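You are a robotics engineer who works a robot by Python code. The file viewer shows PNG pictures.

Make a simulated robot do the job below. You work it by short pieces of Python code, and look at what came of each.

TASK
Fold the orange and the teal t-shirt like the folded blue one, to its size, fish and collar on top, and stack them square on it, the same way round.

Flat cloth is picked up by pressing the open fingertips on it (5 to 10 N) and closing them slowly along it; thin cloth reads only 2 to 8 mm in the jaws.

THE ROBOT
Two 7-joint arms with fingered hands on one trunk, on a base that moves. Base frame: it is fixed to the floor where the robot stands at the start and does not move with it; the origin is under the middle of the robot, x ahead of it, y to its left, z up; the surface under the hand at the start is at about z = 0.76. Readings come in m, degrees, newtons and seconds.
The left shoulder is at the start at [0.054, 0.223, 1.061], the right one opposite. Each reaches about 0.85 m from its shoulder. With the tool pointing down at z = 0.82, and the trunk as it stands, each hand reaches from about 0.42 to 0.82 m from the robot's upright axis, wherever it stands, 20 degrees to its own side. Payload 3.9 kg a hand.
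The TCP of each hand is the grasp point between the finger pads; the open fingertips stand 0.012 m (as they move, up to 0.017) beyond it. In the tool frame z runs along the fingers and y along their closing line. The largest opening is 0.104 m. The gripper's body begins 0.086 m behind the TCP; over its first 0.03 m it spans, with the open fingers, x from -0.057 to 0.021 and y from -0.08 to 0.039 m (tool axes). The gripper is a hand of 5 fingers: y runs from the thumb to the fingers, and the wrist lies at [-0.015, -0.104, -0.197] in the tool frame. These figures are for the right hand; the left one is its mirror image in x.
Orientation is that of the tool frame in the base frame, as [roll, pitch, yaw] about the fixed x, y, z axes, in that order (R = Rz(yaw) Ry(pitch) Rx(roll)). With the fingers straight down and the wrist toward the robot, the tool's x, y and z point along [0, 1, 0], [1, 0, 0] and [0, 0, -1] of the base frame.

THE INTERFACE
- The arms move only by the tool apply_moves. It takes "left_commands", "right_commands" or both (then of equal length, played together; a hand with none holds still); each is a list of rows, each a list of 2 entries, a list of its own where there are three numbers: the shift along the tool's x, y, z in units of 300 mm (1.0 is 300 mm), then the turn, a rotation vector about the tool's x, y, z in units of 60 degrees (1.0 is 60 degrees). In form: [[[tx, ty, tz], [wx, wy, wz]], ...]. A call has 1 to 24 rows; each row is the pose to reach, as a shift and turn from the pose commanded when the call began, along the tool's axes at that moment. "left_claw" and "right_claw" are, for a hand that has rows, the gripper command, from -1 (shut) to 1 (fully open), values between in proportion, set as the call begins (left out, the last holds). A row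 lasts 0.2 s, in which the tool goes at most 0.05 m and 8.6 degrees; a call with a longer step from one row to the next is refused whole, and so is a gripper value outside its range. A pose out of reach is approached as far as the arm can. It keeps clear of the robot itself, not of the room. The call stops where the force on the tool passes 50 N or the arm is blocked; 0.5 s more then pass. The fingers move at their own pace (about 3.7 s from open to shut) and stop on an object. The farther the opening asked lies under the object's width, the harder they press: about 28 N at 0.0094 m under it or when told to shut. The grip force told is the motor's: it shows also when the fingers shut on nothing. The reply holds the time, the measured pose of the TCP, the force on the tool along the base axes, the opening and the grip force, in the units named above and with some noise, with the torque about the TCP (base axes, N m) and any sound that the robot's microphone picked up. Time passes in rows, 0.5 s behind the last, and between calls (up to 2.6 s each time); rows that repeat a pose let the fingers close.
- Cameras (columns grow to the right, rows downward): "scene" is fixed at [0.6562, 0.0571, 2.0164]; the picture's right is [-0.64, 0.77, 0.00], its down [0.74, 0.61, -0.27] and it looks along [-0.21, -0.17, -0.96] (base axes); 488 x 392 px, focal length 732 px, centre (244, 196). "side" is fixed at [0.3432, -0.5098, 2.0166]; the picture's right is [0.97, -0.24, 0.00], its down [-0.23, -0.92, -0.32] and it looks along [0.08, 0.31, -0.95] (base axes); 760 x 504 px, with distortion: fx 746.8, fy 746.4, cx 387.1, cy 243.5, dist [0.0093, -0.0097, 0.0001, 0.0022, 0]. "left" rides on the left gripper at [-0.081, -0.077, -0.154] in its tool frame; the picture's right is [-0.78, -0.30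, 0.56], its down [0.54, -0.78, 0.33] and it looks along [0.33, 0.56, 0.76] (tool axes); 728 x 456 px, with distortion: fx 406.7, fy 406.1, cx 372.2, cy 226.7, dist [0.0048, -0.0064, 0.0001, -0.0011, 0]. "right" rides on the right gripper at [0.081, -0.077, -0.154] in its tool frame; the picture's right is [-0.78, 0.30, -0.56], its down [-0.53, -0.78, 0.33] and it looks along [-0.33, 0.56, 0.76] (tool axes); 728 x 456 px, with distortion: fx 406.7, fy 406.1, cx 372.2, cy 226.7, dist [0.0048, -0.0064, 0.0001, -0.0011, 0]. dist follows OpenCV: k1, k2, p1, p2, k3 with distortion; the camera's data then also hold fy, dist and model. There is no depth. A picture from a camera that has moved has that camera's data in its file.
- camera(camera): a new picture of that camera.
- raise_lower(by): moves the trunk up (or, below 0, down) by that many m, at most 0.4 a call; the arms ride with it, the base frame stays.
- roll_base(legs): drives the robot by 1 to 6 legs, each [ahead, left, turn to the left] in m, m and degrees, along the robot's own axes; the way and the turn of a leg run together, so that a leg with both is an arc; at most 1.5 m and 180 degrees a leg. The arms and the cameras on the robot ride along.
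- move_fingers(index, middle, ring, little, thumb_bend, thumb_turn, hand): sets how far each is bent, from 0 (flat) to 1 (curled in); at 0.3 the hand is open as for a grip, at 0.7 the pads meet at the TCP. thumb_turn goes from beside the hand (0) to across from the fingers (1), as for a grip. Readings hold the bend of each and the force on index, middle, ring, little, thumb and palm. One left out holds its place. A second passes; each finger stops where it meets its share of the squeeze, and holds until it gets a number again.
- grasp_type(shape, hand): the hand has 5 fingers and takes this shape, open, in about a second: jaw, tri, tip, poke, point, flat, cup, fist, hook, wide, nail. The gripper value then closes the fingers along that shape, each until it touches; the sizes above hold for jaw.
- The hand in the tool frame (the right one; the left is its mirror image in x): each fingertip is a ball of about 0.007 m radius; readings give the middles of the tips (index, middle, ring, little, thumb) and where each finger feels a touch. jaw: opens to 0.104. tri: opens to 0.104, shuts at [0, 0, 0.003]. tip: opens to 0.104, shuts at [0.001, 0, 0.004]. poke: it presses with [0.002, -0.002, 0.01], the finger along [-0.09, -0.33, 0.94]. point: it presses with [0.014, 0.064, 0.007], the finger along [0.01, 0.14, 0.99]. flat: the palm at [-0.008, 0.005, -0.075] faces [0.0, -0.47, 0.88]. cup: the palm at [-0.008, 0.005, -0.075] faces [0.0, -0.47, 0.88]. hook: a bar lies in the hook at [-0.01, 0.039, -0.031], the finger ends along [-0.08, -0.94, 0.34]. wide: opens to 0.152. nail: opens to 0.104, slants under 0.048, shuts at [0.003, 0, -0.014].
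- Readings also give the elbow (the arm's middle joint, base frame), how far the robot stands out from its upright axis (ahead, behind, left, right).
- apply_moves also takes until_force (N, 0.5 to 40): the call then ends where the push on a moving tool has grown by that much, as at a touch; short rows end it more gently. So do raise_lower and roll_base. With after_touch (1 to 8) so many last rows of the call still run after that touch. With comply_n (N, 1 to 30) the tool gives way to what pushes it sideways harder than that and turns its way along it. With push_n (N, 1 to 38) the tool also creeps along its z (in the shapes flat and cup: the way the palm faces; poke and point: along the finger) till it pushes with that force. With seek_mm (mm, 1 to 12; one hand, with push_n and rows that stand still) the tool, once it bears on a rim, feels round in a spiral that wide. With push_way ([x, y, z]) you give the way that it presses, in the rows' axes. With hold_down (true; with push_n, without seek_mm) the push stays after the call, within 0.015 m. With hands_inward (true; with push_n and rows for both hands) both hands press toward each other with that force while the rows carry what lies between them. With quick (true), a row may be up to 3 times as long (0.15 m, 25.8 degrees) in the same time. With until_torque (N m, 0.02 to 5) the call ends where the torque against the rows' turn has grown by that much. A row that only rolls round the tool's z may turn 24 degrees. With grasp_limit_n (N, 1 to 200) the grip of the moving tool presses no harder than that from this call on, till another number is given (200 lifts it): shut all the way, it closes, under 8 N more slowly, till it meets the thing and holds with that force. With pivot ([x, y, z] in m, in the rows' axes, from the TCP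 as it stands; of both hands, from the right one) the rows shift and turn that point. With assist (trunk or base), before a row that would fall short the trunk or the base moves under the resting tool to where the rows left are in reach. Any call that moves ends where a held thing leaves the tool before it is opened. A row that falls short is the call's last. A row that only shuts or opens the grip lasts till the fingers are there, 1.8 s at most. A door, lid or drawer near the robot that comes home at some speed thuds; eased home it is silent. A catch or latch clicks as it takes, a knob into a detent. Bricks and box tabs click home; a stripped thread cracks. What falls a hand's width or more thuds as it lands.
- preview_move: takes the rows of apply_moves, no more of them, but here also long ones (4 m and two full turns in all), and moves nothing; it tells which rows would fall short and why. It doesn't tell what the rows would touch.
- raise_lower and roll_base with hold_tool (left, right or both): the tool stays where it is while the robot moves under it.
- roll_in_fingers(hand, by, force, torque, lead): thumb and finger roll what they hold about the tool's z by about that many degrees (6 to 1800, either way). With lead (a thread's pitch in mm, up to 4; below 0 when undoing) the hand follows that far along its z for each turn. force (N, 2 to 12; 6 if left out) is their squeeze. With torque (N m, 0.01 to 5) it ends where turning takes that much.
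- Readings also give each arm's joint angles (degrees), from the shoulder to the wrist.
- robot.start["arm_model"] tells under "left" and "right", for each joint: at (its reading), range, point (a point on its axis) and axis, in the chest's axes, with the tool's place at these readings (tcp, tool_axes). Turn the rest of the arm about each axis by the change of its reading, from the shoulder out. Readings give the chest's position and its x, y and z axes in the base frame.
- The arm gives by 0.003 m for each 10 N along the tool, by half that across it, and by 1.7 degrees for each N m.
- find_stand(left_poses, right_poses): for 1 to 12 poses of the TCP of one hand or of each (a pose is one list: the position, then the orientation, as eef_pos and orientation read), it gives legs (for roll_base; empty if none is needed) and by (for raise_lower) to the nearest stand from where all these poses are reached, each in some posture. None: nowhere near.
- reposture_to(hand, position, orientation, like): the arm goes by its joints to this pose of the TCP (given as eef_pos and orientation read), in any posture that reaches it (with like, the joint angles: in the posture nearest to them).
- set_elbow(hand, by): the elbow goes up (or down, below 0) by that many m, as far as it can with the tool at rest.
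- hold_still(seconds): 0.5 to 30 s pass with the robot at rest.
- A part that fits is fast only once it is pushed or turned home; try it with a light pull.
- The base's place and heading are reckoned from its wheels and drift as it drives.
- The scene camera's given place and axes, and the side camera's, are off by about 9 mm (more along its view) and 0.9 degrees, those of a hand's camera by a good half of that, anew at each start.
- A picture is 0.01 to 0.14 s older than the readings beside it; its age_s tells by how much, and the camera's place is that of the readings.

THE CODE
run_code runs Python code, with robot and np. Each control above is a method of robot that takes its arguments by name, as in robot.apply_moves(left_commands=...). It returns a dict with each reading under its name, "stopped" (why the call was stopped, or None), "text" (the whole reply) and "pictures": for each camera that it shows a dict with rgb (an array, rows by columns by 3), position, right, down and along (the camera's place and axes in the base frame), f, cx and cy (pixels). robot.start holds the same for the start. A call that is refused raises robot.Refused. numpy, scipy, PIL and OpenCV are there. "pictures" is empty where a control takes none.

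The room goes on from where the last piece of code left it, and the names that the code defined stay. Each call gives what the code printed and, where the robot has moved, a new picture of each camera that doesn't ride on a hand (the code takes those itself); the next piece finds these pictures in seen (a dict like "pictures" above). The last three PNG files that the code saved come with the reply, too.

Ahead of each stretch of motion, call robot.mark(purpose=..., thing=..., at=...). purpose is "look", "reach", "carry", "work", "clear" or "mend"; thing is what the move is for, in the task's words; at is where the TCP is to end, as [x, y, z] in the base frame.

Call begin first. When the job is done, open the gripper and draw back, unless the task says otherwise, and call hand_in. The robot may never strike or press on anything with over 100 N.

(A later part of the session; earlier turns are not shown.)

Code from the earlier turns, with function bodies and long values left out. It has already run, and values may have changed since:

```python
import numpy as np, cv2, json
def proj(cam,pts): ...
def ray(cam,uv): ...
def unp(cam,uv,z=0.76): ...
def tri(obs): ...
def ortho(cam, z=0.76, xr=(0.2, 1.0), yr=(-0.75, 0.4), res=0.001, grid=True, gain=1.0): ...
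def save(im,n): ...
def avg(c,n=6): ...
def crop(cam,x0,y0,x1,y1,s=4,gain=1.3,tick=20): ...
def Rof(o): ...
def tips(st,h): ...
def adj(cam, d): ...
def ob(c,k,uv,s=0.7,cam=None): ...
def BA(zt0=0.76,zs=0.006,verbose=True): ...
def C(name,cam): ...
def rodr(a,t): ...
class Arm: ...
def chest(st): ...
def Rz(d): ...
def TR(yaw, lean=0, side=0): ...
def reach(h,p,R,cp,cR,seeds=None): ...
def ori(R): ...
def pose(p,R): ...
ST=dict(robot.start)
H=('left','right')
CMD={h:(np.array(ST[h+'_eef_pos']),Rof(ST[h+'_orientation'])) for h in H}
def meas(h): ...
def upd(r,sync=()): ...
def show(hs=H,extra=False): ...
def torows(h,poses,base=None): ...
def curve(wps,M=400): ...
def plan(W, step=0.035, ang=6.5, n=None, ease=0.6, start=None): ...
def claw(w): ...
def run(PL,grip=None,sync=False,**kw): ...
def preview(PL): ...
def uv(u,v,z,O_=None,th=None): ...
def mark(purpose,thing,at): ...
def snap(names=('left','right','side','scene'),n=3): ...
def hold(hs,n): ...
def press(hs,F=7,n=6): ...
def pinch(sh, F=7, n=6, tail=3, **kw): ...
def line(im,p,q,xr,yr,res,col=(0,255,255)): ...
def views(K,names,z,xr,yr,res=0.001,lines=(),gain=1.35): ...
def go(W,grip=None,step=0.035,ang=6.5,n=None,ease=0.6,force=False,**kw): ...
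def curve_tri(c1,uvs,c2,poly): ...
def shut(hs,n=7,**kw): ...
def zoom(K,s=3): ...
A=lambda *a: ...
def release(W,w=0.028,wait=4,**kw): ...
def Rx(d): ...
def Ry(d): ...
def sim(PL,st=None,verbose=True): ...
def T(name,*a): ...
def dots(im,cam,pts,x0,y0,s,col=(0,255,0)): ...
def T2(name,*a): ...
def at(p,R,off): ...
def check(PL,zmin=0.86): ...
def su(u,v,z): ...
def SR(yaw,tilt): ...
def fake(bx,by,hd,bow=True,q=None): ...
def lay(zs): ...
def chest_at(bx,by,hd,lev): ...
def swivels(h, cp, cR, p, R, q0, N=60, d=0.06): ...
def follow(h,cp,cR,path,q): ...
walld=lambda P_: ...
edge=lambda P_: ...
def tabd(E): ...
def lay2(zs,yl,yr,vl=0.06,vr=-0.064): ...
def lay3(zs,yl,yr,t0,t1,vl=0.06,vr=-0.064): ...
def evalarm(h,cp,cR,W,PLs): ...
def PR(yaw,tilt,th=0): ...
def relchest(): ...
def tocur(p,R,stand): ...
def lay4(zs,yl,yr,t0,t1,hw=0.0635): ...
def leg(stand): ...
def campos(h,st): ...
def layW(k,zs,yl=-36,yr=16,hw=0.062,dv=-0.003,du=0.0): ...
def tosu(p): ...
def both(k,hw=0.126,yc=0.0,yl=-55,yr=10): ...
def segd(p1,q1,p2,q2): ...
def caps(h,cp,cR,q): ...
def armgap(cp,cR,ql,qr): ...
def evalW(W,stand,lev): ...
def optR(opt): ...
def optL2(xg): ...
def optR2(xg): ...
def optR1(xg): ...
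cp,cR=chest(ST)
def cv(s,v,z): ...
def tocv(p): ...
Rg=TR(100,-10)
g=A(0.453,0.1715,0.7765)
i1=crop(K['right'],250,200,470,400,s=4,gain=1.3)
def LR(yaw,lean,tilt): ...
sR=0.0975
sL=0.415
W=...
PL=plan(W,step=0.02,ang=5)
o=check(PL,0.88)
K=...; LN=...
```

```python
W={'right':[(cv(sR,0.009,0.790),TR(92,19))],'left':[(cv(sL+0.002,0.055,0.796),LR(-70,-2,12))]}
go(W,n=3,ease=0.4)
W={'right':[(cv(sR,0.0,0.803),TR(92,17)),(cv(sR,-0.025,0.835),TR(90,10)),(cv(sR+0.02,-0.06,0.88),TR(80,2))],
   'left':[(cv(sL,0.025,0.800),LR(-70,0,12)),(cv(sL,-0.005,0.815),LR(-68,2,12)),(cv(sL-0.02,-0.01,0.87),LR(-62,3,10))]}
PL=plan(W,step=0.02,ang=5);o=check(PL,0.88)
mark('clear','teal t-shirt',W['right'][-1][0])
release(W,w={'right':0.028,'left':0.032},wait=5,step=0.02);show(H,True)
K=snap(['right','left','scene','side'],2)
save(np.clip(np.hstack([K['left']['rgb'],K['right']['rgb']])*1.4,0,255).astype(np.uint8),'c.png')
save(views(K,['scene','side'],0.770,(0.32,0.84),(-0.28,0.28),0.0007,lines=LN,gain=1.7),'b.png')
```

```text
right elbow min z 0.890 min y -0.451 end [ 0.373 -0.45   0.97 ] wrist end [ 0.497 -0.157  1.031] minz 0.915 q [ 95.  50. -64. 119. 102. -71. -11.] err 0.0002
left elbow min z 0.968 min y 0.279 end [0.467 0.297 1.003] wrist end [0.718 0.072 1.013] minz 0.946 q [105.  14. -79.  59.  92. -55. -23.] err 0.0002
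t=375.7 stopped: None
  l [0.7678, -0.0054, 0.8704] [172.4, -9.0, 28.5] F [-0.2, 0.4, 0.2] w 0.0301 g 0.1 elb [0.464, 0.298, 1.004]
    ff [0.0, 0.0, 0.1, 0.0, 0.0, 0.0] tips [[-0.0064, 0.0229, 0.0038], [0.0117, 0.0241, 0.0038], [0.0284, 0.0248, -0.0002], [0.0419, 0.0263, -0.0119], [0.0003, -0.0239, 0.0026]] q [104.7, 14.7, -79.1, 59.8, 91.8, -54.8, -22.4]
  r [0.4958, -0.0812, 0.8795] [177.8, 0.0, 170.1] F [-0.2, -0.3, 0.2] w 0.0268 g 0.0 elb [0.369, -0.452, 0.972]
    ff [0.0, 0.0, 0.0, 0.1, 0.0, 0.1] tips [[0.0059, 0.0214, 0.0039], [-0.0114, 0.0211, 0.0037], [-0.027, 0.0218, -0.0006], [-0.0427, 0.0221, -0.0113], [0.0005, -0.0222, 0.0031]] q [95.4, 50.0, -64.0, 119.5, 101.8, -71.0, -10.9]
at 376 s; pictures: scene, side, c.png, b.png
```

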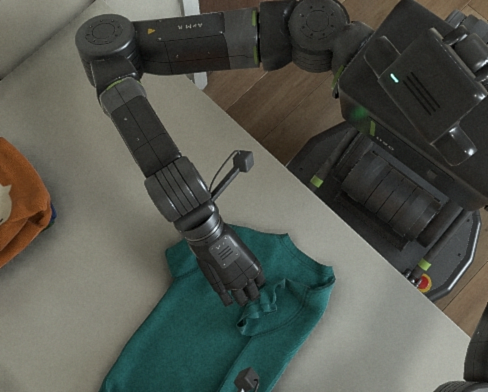

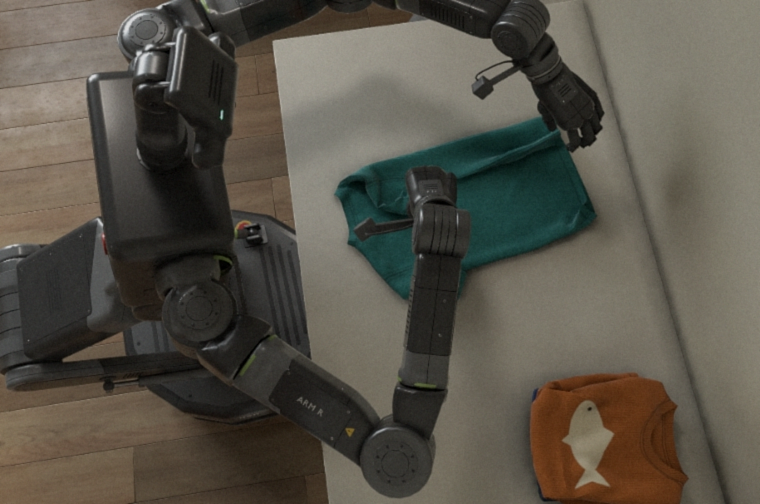

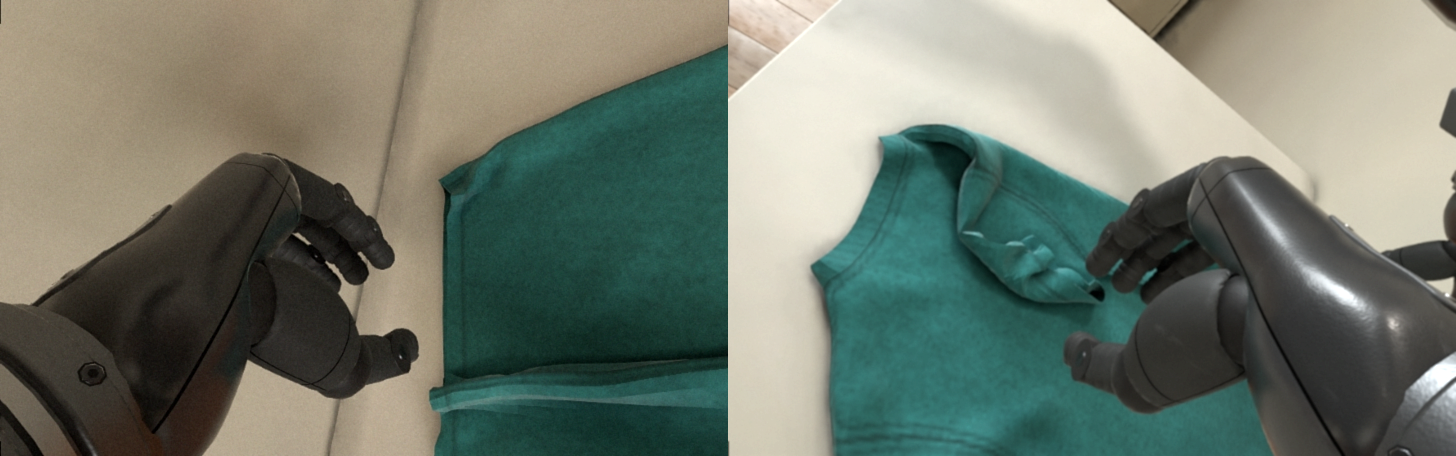

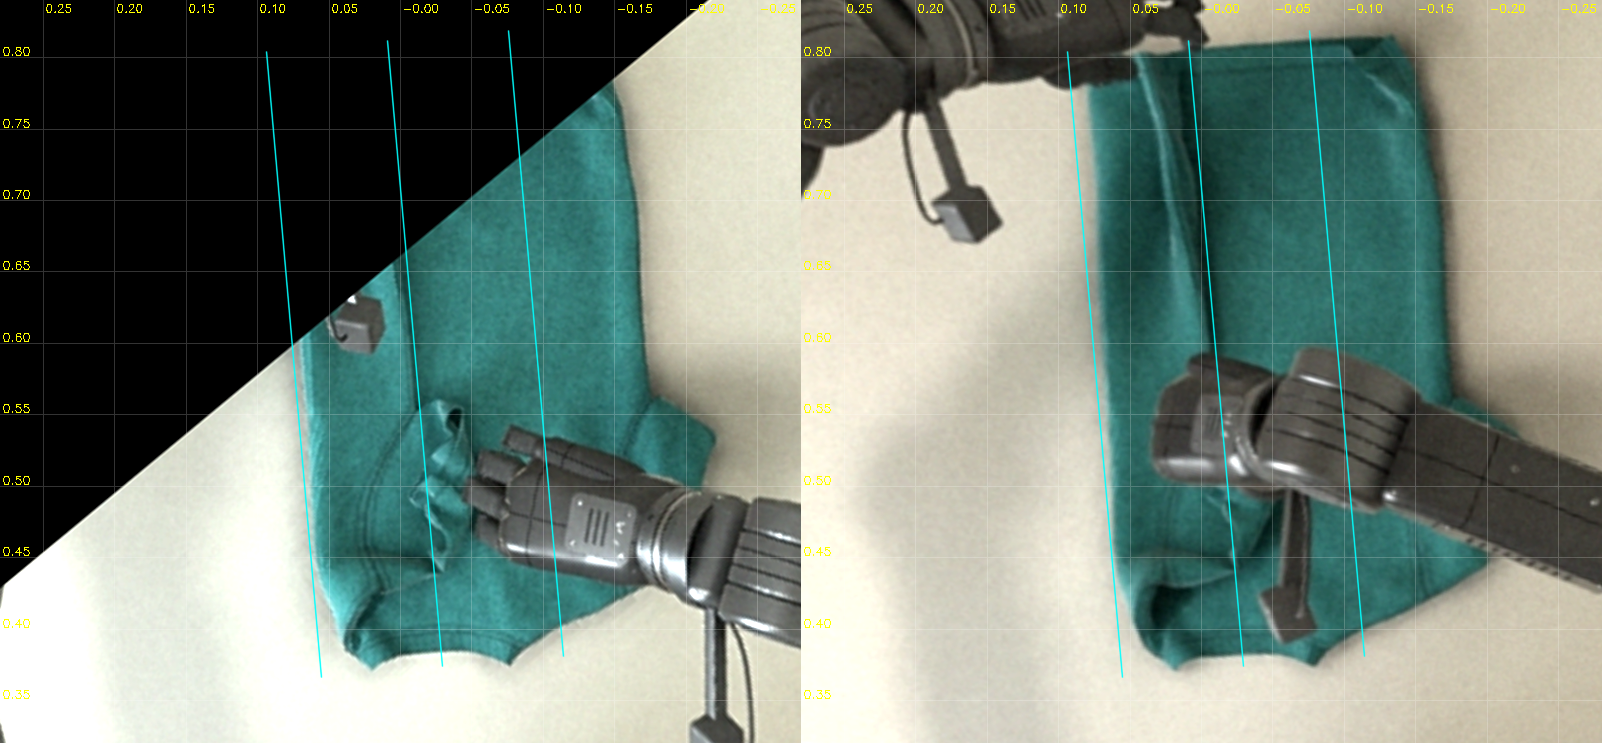

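```python
save(np.hstack([crop(K['left'],410,150,630,456,s=4,gain=2.0),crop(K['side'],490,100,612,253,s=8,gain=2.3)]),'a.png')
```

```text
at 376 s; pictures: a.png
```

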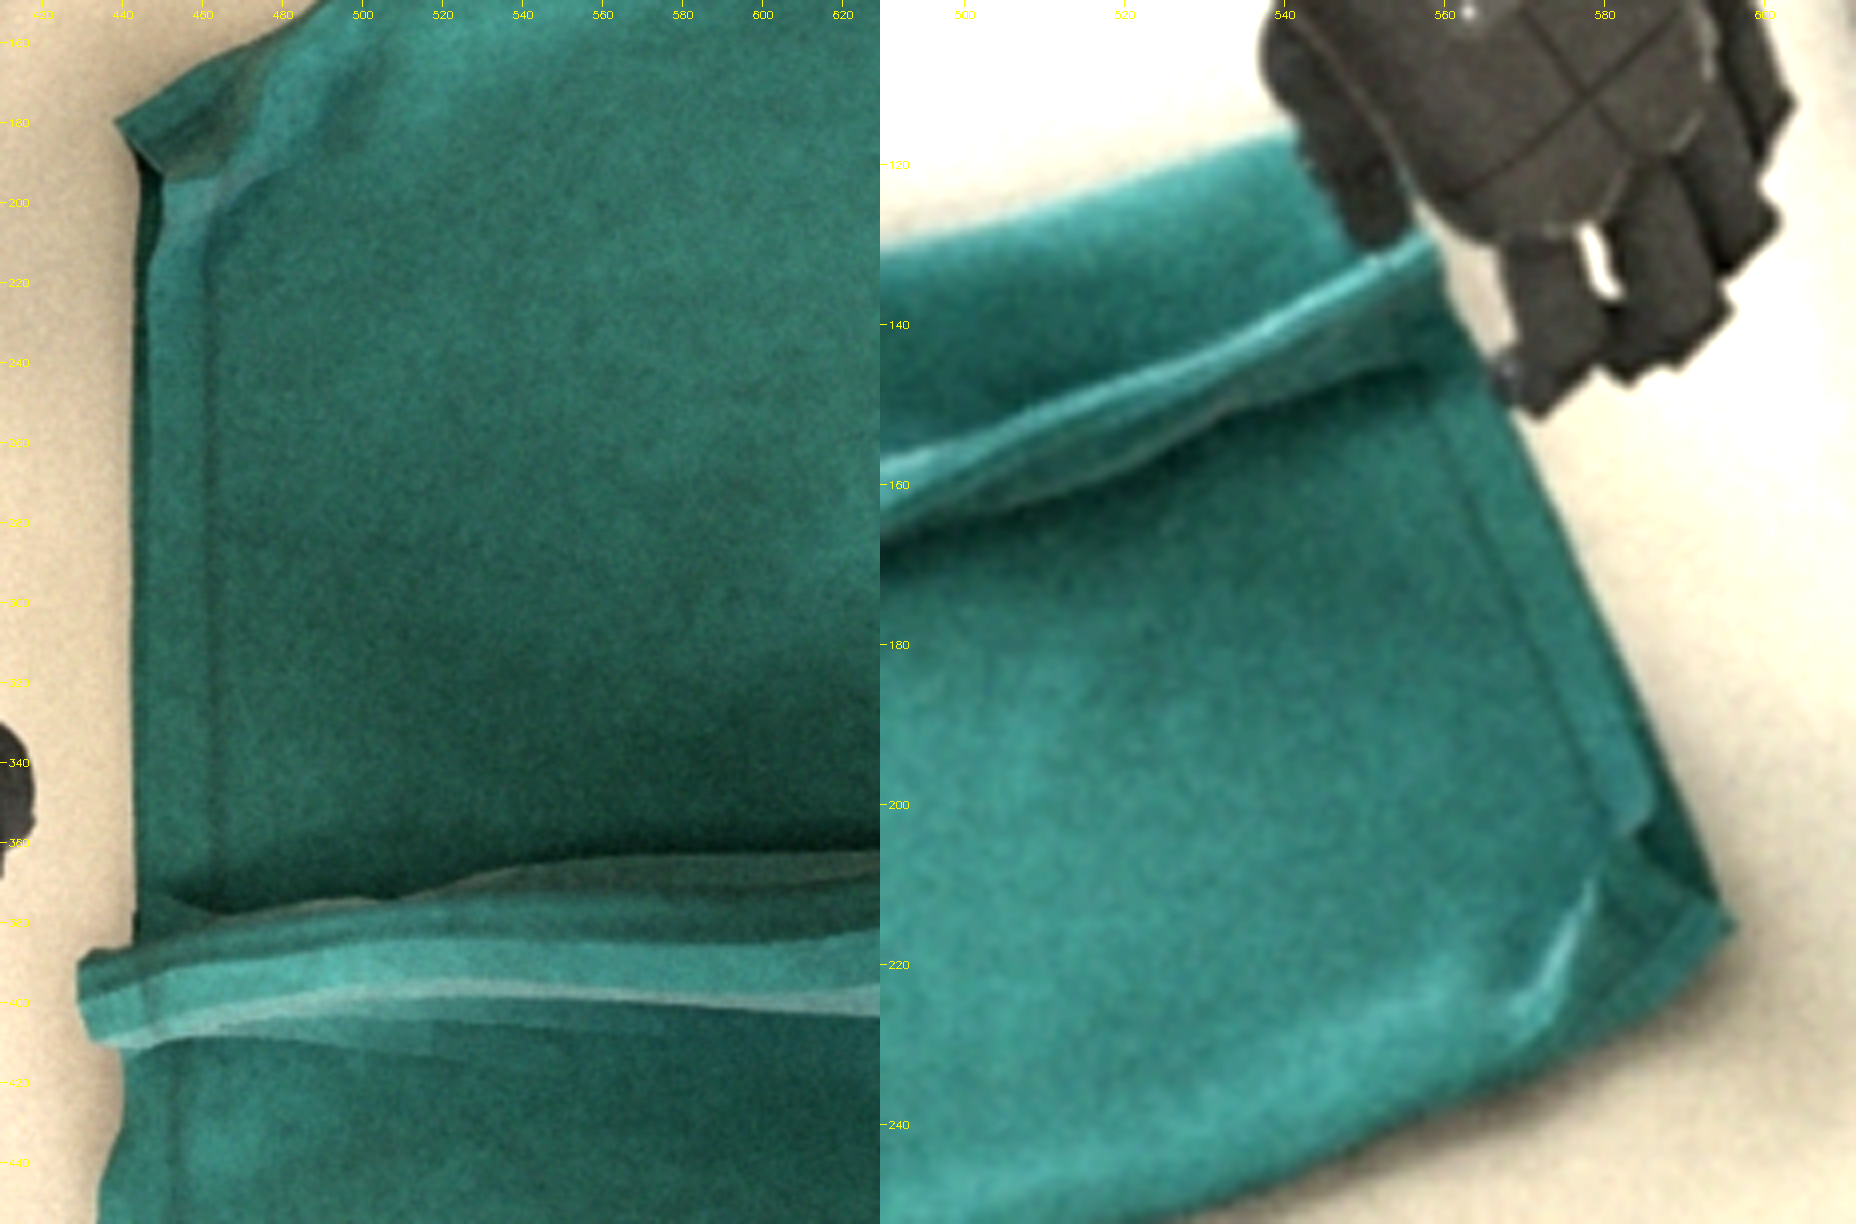

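```python
print(tocv(T2('crest',(K['left'],(431,398)),(K['side'],(558,130)))))
print(tocv(T2('B',(K['left'],(438,180)),(K['side'],(596,215)))))
print(tocv(T2('Bst',(K['left'],(450,193)),(K['side'],(584,204)))))
print('seam',tocv(unp(K['side'],[(570,231),(550,238),(520,250)],0.765)),tocv(unp(K['scene'],[(165,249),(172,277),(190,236)],0.765)))
def optR2(y0,t0):
    return {'left':[(cv(0.09,-0.17,0.777),TR(-95,-8)),(cv(0.09,-0.11,0.86),TR(-90,4)),(cv(0.09,0.0,0.80),TR(-88,18))],'right':[(cv(0.405,-0.135,0.775),LR(y0,0,t0)),(cv(0.405,-0.09,0.83),LR(y0,0,10)),(cv(0.405,-0.04,0.79),LR(y0,-4,14))]}
for lev in('now',-0.1):
  for y0,t0 in[(65,0),(75,0),(85,0),(75,6),(85,6),(90,10)]:
    print(lev,y0,t0,evalW(optR2(y0,t0),tuple(ST['robot x, y, heading']),lev))
```

```text
crest [0.7945 0.0351 0.7904] [array([ 0.6, -0.4]), array([ 0.1, -0.2])]
[[0.425 0.028 0.79 ]]
B [ 0.8154 -0.133   0.7729] [array([ 1.8, -0.7]), array([ 0.7, -0.6])]
[[ 0.431 -0.142  0.773]]
Bst [ 0.797  -0.1114  0.7819] [array([ 0.4, -0.1]), array([ 0.1, -0.1])]
[[ 0.415 -0.119  0.782]]
seam [[ 0.377 -0.153  0.765]
 [ 0.338 -0.154  0.765]
 [ 0.28  -0.157  0.765]] [[ 0.142 -0.207  0.765]
 [ 0.175 -0.167  0.765]
 [ 0.098 -0.185  0.765]]
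now 65 0 errL 0.000 errR 0.000 gap 0.048 ez 0.93 0.97 q4 83..121 35..59
now 75 0 errL 0.000 errR 0.000 gap 0.014 ez 0.93 0.98 q4 83..121 15..52
now 85 0 errL 0.000 errR 0.026 gap -0.000 ez 0.93 0.98 q4 83..121 7..45
now 75 6 errL 0.000 errR 0.000 gap 0.052 ez 0.93 0.97 q4 83..121 37..52
now 85 6 errL 0.000 errR 0.000 gap 0.023 ez 0.93 0.98 q4 83..121 19..45
now 90 10 errL 0.000 errR 0.000 gap 0.035 ez 0.93 0.98 q4 83..121 26..40
-0.1 65 0 errL 0.000 errR 0.000 gap 0.057 ez 0.90 0.93 q4 86..126 48..66
-0.1 75 0 errL 0.000 errR 0.000 gap 0.042 ez 0.90 0.94 q4 86..126 37..61
-0.1 85 0 errL 0.000 errR 0.000 gap 0.008 ez 0.90 0.95 q4 86..126 19..54
-0.1 75 6 errL 0.000 errR 0.000 gap 0.060 ez 0.90 0.93 q4 86..126 49..61
-0.1 85 6 errL 0.000 errR 0.000 gap 0.046 ez 0.90 0.94 q4 86..126 39..54
-0.1 90 10 errL 0.000 errR 0.000 gap 0.049 ez 0.90 0.94 q4 86..126 41..50
at 376 s; pictures: none, as the robot has not moved
```

```python
RB=LR(76,14,7)
W={'right':[(A(0.56,-0.19,0.89),TR(72,4)),(A(0.69,-0.21,0.885),LR(70,8,4)),(cv(0.40,-0.15,0.85),LR(74,12,6)),(cv(0.406,-0.143,0.825),RB)],
   'left':[(A(0.68,0.08,0.885),LR(-64,2,6)),(A(0.53,0.06,0.89),TR(-72,0)),(A(0.46,-0.07,0.875),TR(-86,-3)),(A(0.462,-0.17,0.84),TR(-98,-6))]}
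PL=plan(W,step=0.035);o=check(PL,0.88);cp,cR=chest(ST)
print(np.round([armgap(cp,cR,np.radians(a),np.radians(b)) for a,b in zip(o['left'][2],o['right'][2])],2));t=preview(PL)['text'];print(t[:300])
```

```text
right elbow min z 0.951 min y -0.491 end [ 0.451 -0.327  0.951] wrist end [ 0.763 -0.243  0.954] minz 0.954 q [ 93.  23. -59.  39. 109. -72. -72.] err 0.0002
left elbow min z 1.003 min y 0.211 end [0.471 0.211 1.013] wrist end [ 0.484 -0.118  1.   ] minz 1.000 q [107.  -1. -84.  90.  97. -65.  -8.] err 0.0001
[0.12 0.14 0.17 0.2  0.22 0.22 0.21 0.21 0.21 0.22 0.24 0.24 0.23 0.21 0.19 0.16 0.13 0.11 0.09 0.07 0.06]
every row is in reach
left fingertips at the last pose, as now bent (base frame): [[0.453, -0.192, 0.834], [0.47, -0.194, 0.834], [0.486, -0.198, 0.838], [0.5, -0.203, 0.85], [0.465, -0.146, 0.84]]
right fingertips at the last pose, as now bent (base frame): [[0.79, -0.116, 0.826], [0.806, -0.12, 0.
at 376 s; pictures: scene, side
```

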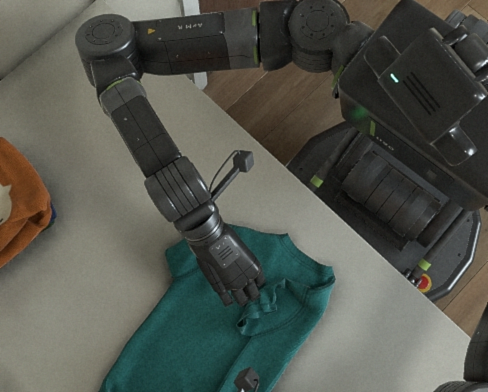

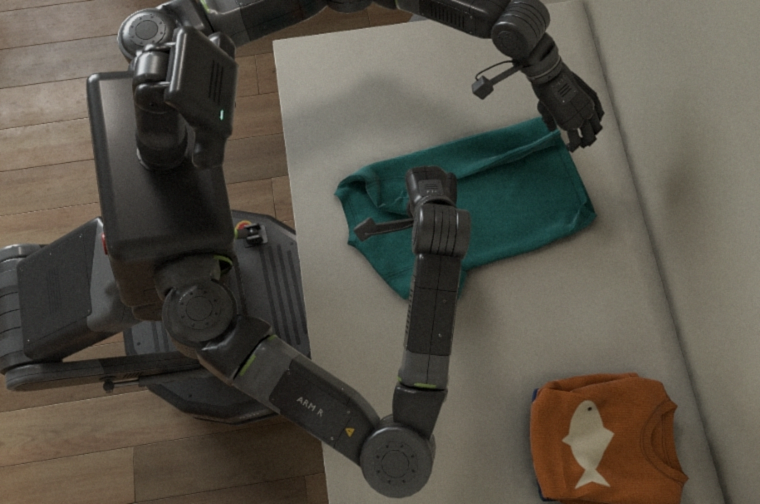

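```python
mark('reach','teal t-shirt',W['right'][-1][0])
go(W,grip={'right':0.024,'left':0.028},step=0.035);show(H,True)
K=snap(['right','left'],3)
save(np.hstack([crop(K['left'],330,200,570,420,s=3,gain=2.0),crop(K['right'],180,220,420,440,s=3,gain=1.6)]),'a.png')
save(np.hstack([views(K,['left'],0.768,(0.39,0.57),(-0.26,-0.10),0.00025,gain=2.0),views(K,['right'],0.768,(0.68,0.86),(-0.22,-0.06),0.00025,gain=1.6)]),'b.png')
```

```text
t=381.1 stopped: None
  l [0.4616, -0.1701, 0.8408] [-174.0, 0.1, -8.0] F [0.0, 0.5, -0.1] w 0.0274 g 0.1 elb [0.469, 0.213, 1.021]
    ff [0.0, 0.1, 0.0, 0.1, 0.1, 0.0] tips [[-0.0055, 0.0209, 0.0044], [0.0112, 0.0206, 0.0039], [0.0282, 0.0224, -0.0005], [0.0424, 0.0241, -0.0117], [0.0001, -0.0221, 0.0027]] q [108.0, -0.2, -84.7, 90.7, 97.9, -64.4, -7.8]
  r [0.7911, -0.1381, 0.8255] [164.3, 6.7, 165.8] F [-0.3, -0.6, 0.3] w 0.0238 g 0.0 elb [0.449, -0.328, 0.95]
    ff [0.0, 0.0, 0.1, 0.1, 0.0, 0.0] tips [[0.0066, 0.0187, 0.0035], [-0.0112, 0.0186, 0.0037], [-0.0279, 0.0198, 0.0], [-0.0431, 0.0221, -0.0128], [0.0001, -0.02, 0.0036]] q [93.2, 23.6, -57.5, 40.3, 107.7, -72.2, -71.1]
at 381 s; pictures: scene, side, a.png, b.png
```

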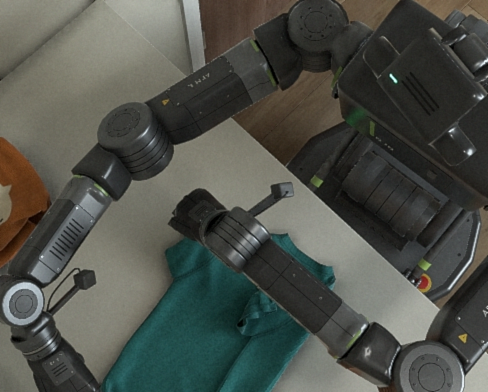

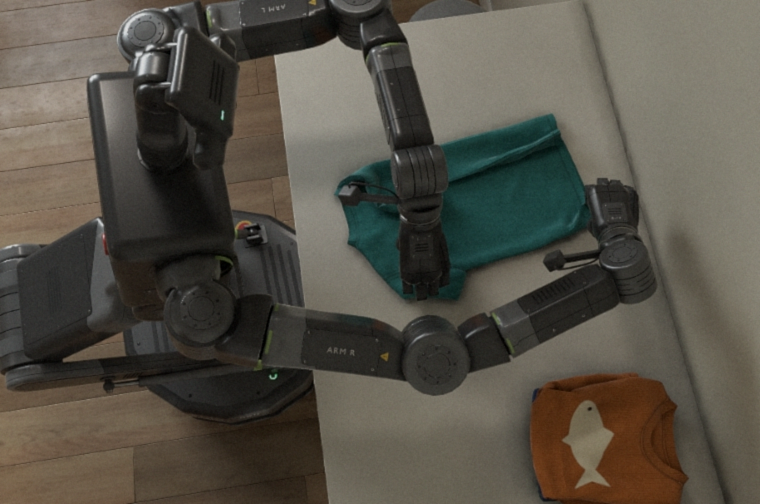

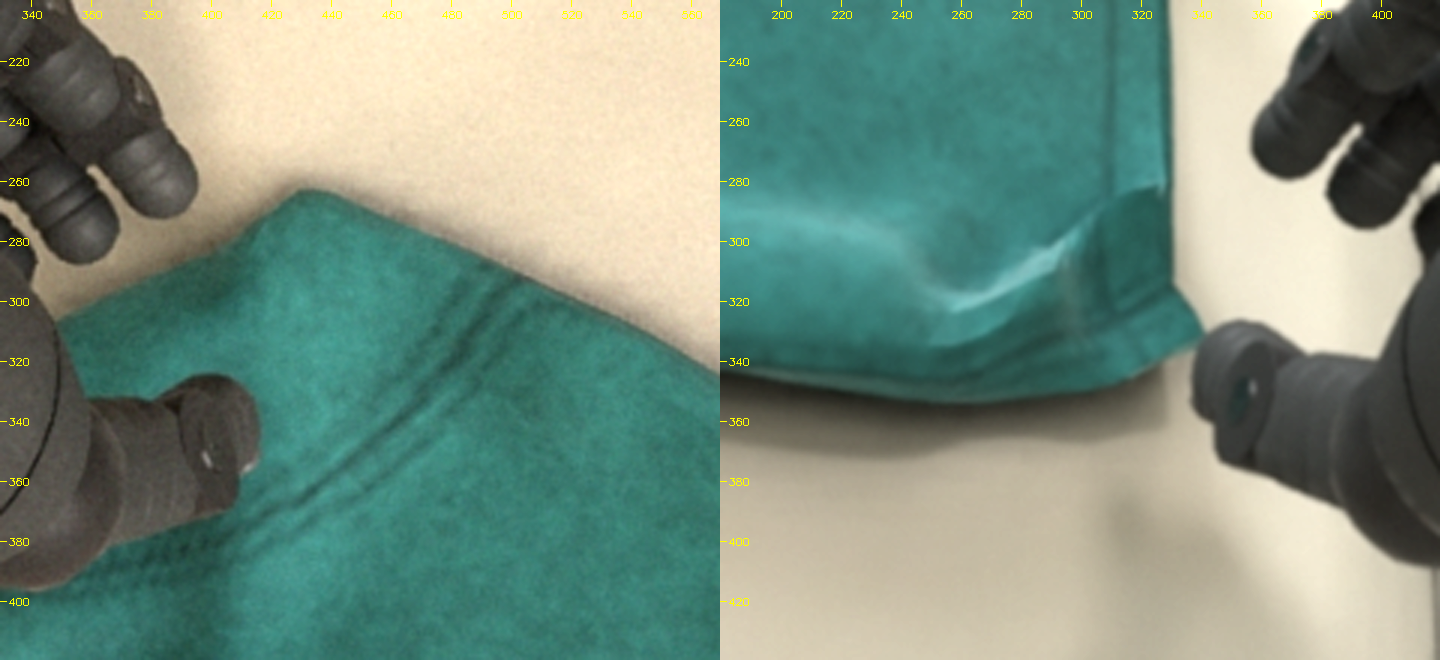

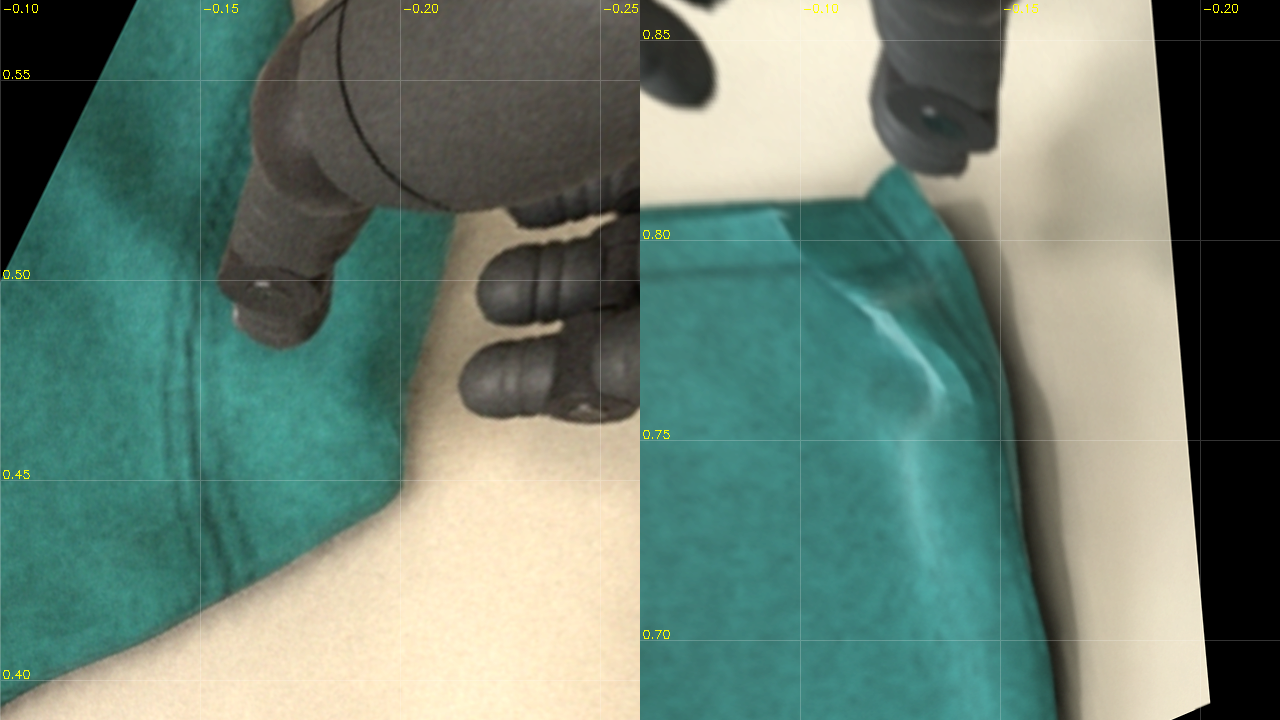

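```python
gR=A(0.786,-0.1585,0.7680)-RB@A(0,-0.020,0.0036);RL=TR(-96,-10);gL=A(0.463,-0.190,0.7762);print(gR)
W={'right':[(gR+A(0,-0.002,0.02),RB),(gR,RB)],'left':[(gL+A(0,0.002,0.025),RL),(gL,RL)]}
PL=plan(W,step=0.016);o=check(PL,0.88);print(min(armgap(cp,cR,np.radians(a),np.radians(b)) for a,b in zip(o['left'][2],o['right'][2])))
mark('reach','teal t-shirt',gR)
go(W,step=0.016);press(H,4,4);show(H,True)
K=snap(['right','left'],1)
save(np.hstack([crop(K['left'],290,200,530,420,s=3,gain=2.0),crop(K['right'],220,200,460,420,s=3,gain=1.6)]),'a.png')
```

```text
[ 0.78943524 -0.14051557  0.77681587]
right elbow min z 0.925 min y -0.329 end [ 0.447 -0.326  0.925] wrist end [ 0.762 -0.247  0.906] minz 0.906 q [ 89.  23. -57.  38. 108. -70. -76.] err 0.0002
left elbow min z 0.996 min y 0.179 end [0.469 0.179 0.996] wrist end [ 0.482 -0.148  0.94 ] minz 0.940 q [104.  -6. -91.  85.  93. -62.  -6.] err 0.0002
0.053382738577776034
t=383.7 stopped: None
  l [0.4626, -0.1903, 0.775] [-170.3, -0.1, -6.1] F [-0.2, -0.5, 4.6] w 0.0278 g 0.2 elb [0.467, 0.1821, 0.993]
    ff [4.6, 0.0, 0.0, 0.1, 0.0, 0.0] tips [[-0.0062, 0.0206, 0.0041], [0.0112, 0.0206, 0.0039], [0.0282, 0.0224, -0.0005], [0.0424, 0.0241, -0.0117], [0.0001, -0.0221, 0.0027]] q [103.3, -5.7, -90.7, 85.5, 91.8, -62.1, -5.9]
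  r [0.7896, -0.1421, 0.7774] [164.4, 6.8, 165.7] F [-0.6, -1.5, 4.3] w 0.0248 g 0.0 elb [0.445, -0.326, 0.925]
    ff [0.1, 0.1, 0.1, 0.0, 4.0, 0.0] tips [[0.0066, 0.0187, 0.0035], [-0.0112, 0.0186, 0.0037], [-0.0279, 0.0198, 0.0], [-0.0431, 0.0221, -0.0128], [0.0007, -0.0188, 0.0027]] q [88.5, 23.1, -56.1, 38.8, 106.9, -70.1, -75.5]
at 384 s; pictures: scene, side, a.png
```

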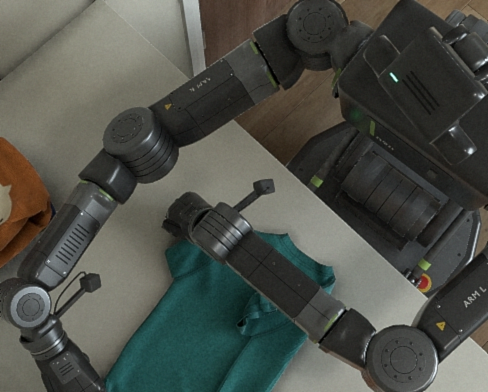

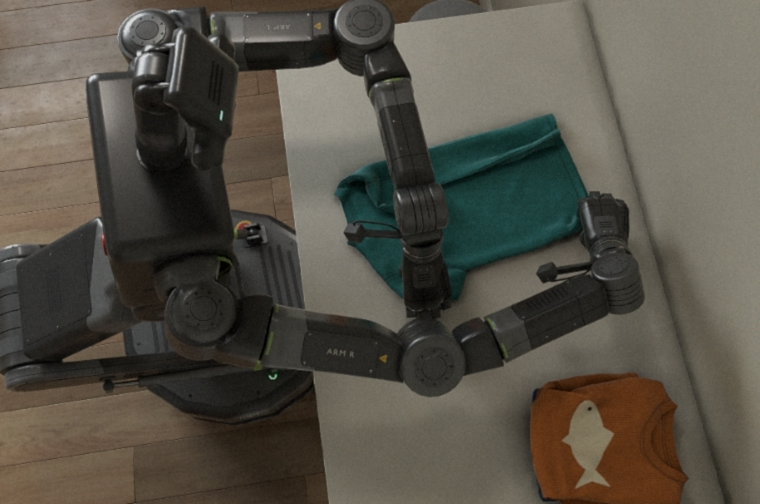

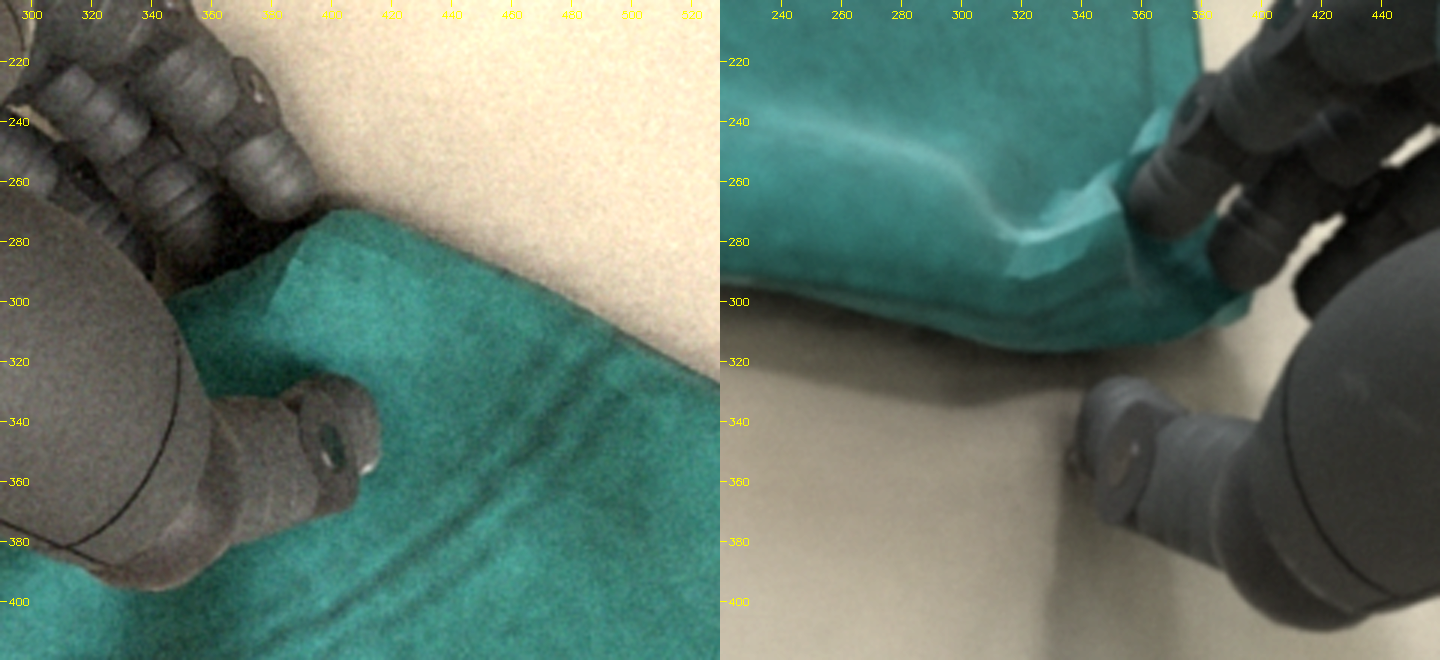

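```python
CMD['right']=(meas('right')[0],RB);CMD['left']=(meas('left')[0],RL)
mark('work','teal t-shirt',gR+A(0,0.009,0))
pinch({'right':0.009,'left':-0.002},F=4,n=5,tail=3,grasp_limit_n=8);show(H,True)
K=snap(['right','left'],1)
save(np.hstack([crop(K['left'],290,200,530,420,s=3,gain=2.0),crop(K['right'],220,200,460,420,s=3,gain=1.6)]),'a.png')
print(tocv(meas('left')[0]),tocv(meas('right')[0]))
```

```text
t=385.7 stopped: None
  l [0.4633, -0.1874, 0.7741] [-169.9, -0.1, -6.1] F [-0.1, 1.4, 6.1] w 0.0 g 8.0 elb [0.467, 0.183, 0.993]
    ff [1.8, 0.1, 0.0, 0.0, 0.1, 0.0] tips [[-0.007, 0.0069, 0.0049], [0.0124, 0.0047, 0.0046], [0.0275, -0.0001, -0.0002], [0.0431, 0.0015, -0.0118], [-0.0004, -0.0071, 0.0043]] q [103.3, -5.5, -90.7, 85.7, 91.7, -62.4, -5.8]
  r [0.7925, -0.1325, 0.7751] [164.4, 6.8, 165.8] F [-0.7, -1.4, 2.9] w 0.0 g 8.0 elb [0.448, -0.318, 0.925]
    ff [0.1, 0.0, 0.0, 0.0, 0.0, 0.1] tips [[0.0078, 0.0035, 0.0039], [-0.0098, -0.0011, 0.004], [-0.0282, 0.0, 0.001], [-0.0431, 0.0021, -0.0117], [-0.0011, -0.008, 0.0037]] q [88.6, 21.7, -56.1, 37.6, 106.5, -69.6, -75.6]
[[ 0.076 -0.165  0.774]] [[ 0.408 -0.139  0.775]]
at 386 s; pictures: scene, side, a.png
```

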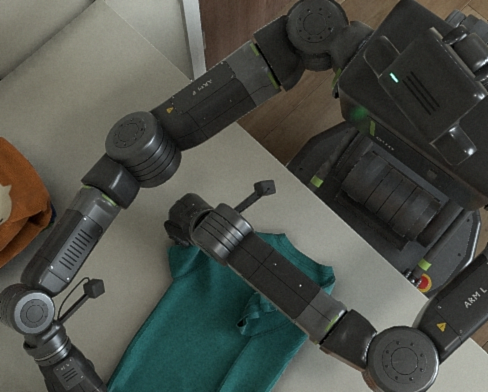

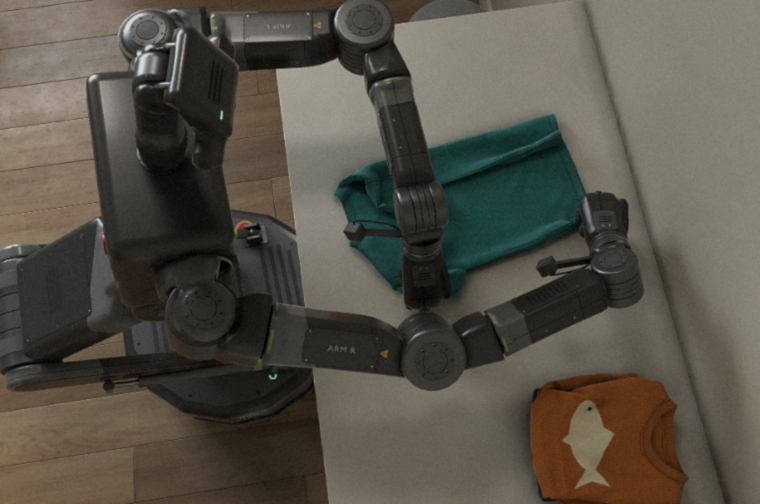

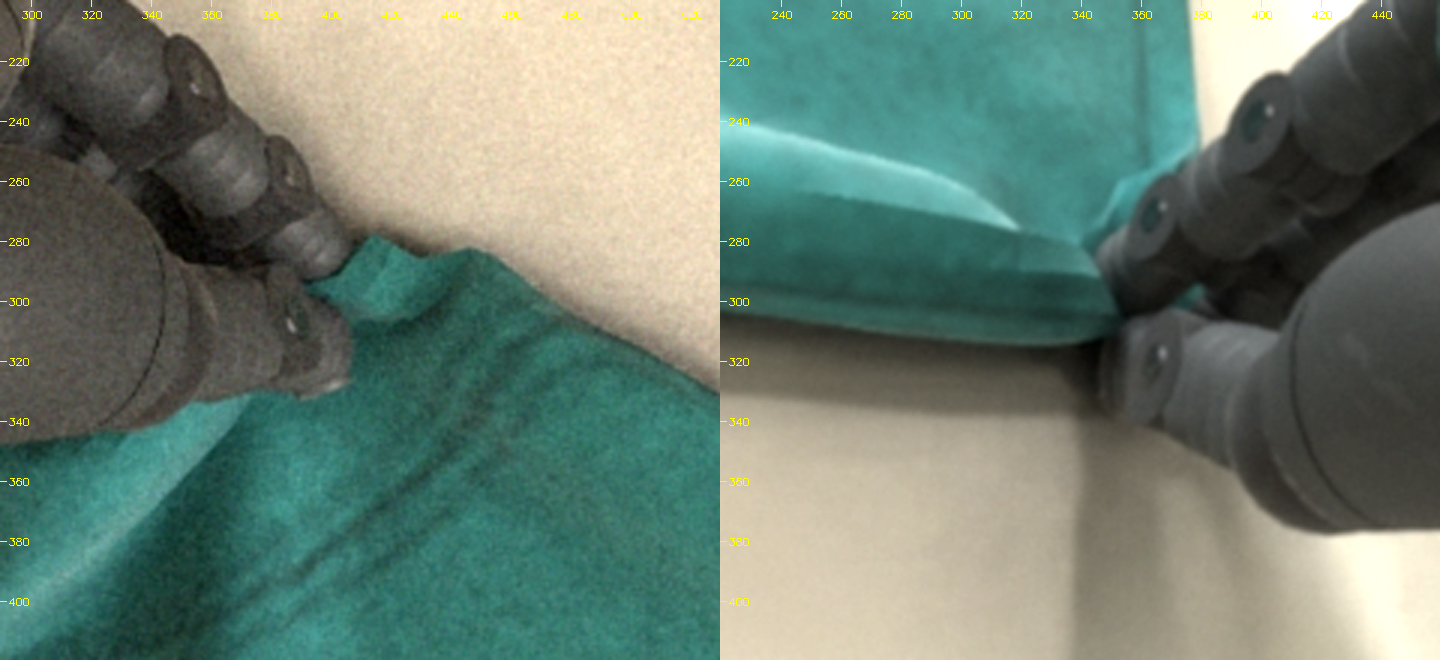

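```python
sR=0.409;sL=0.076
W={'right':[(cv(sR,-0.130,0.800),LR(76,11,8)),(cv(sR,-0.105,0.824),LR(77,6,10)),(cv(sR,-0.078,0.822),LR(78,1,12)),(cv(sR,-0.061,0.804),LR(79,-3,14)),(cv(sR,-0.056,0.789),LR(79,-4,14))],
   'left':[(cv(sL,-0.150,0.808),TR(-95,-5)),(cv(sL,-0.112,0.836),TR(-92,5)),(cv(sL,-0.074,0.832),TR(-89,14)),(cv(sL,-0.050,0.808),TR(-87,20)),(cv(sL,-0.044,0.791),TR(-87,22))]}
PL=plan(W,step=0.018,ang=5);o=check(PL,0.88);print(min(armgap(cp,cR,np.radians(a),np.radians(b)) for a,b in zip(o['left'][2],o['right'][2])))
if min(o[h][0][:,2].min() for h in H)>0.885:
    mark('work','teal t-shirt',W['right'][-1][0])
    go(W,step=0.018,ang=5);show(H,True)
    K=snap(['right','left','scene','side'],2)
    save(np.clip(np.hstack([K['left']['rgb'],K['right']['rgb']])*1.4,0,255).astype(np.uint8),'c.png')
    save(views(K,['scene','side'],0.770,(0.32,0.84),(-0.28,0.28),0.0007,lines=LN,gain=1.7),'b.png')
```

```text
right elbow min z 0.928 min y -0.317 end [ 0.465 -0.277  0.953] wrist end [ 0.751 -0.112  0.943] minz 0.909 q [ 95.  15. -69.  48.  91. -65. -56.] err 0.0002
left elbow min z 0.918 min y 0.187 end [0.413 0.404 0.918] wrist end [0.462 0.058 0.906] minz 0.906 q [ 87.  35. -84. 121.  80. -35.  -4.] err 0.0001
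0.05093957948664618
t=389.6 stopped: None
  l [0.453, -0.067, 0.7911] [158.1, 0.0, 3.0] F [-0.5, 0.3, -0.3] w 0.0 g 8.1 elb [0.412, 0.403, 0.918]
    ff [0.0, 0.0, 0.0, 0.0, 0.1, 0.0] tips [[-0.007, 0.0069, 0.0049], [0.0115, 0.0041, 0.0059], [0.0275, -0.0001, -0.0002], [0.0431, 0.0015, -0.0118], [-0.0004, -0.0071, 0.0043]] q [87.4, 34.6, -83.6, 121.4, 79.1, -35.5, -3.0]
  r [0.7859, -0.0489, 0.7886] [-178.9, 13.9, 168.9] F [-0.1, -0.4, 0.2] w 0.0 g 3.7 elb [0.463, -0.28, 0.953]
    ff [0.1, 0.0, 0.0, 0.0, 0.0, 0.1] tips [[0.006, 0.0025, 0.0042], [-0.0113, -0.0002, 0.0036], [-0.0282, 0.0, 0.001], [-0.0431, 0.0021, -0.0117], [-0.0011, -0.008, 0.0037]] q [95.0, 15.1, -69.0, 48.8, 90.6, -64.8, -55.6]
at 390 s; pictures: scene, side, c.png, b.png
```

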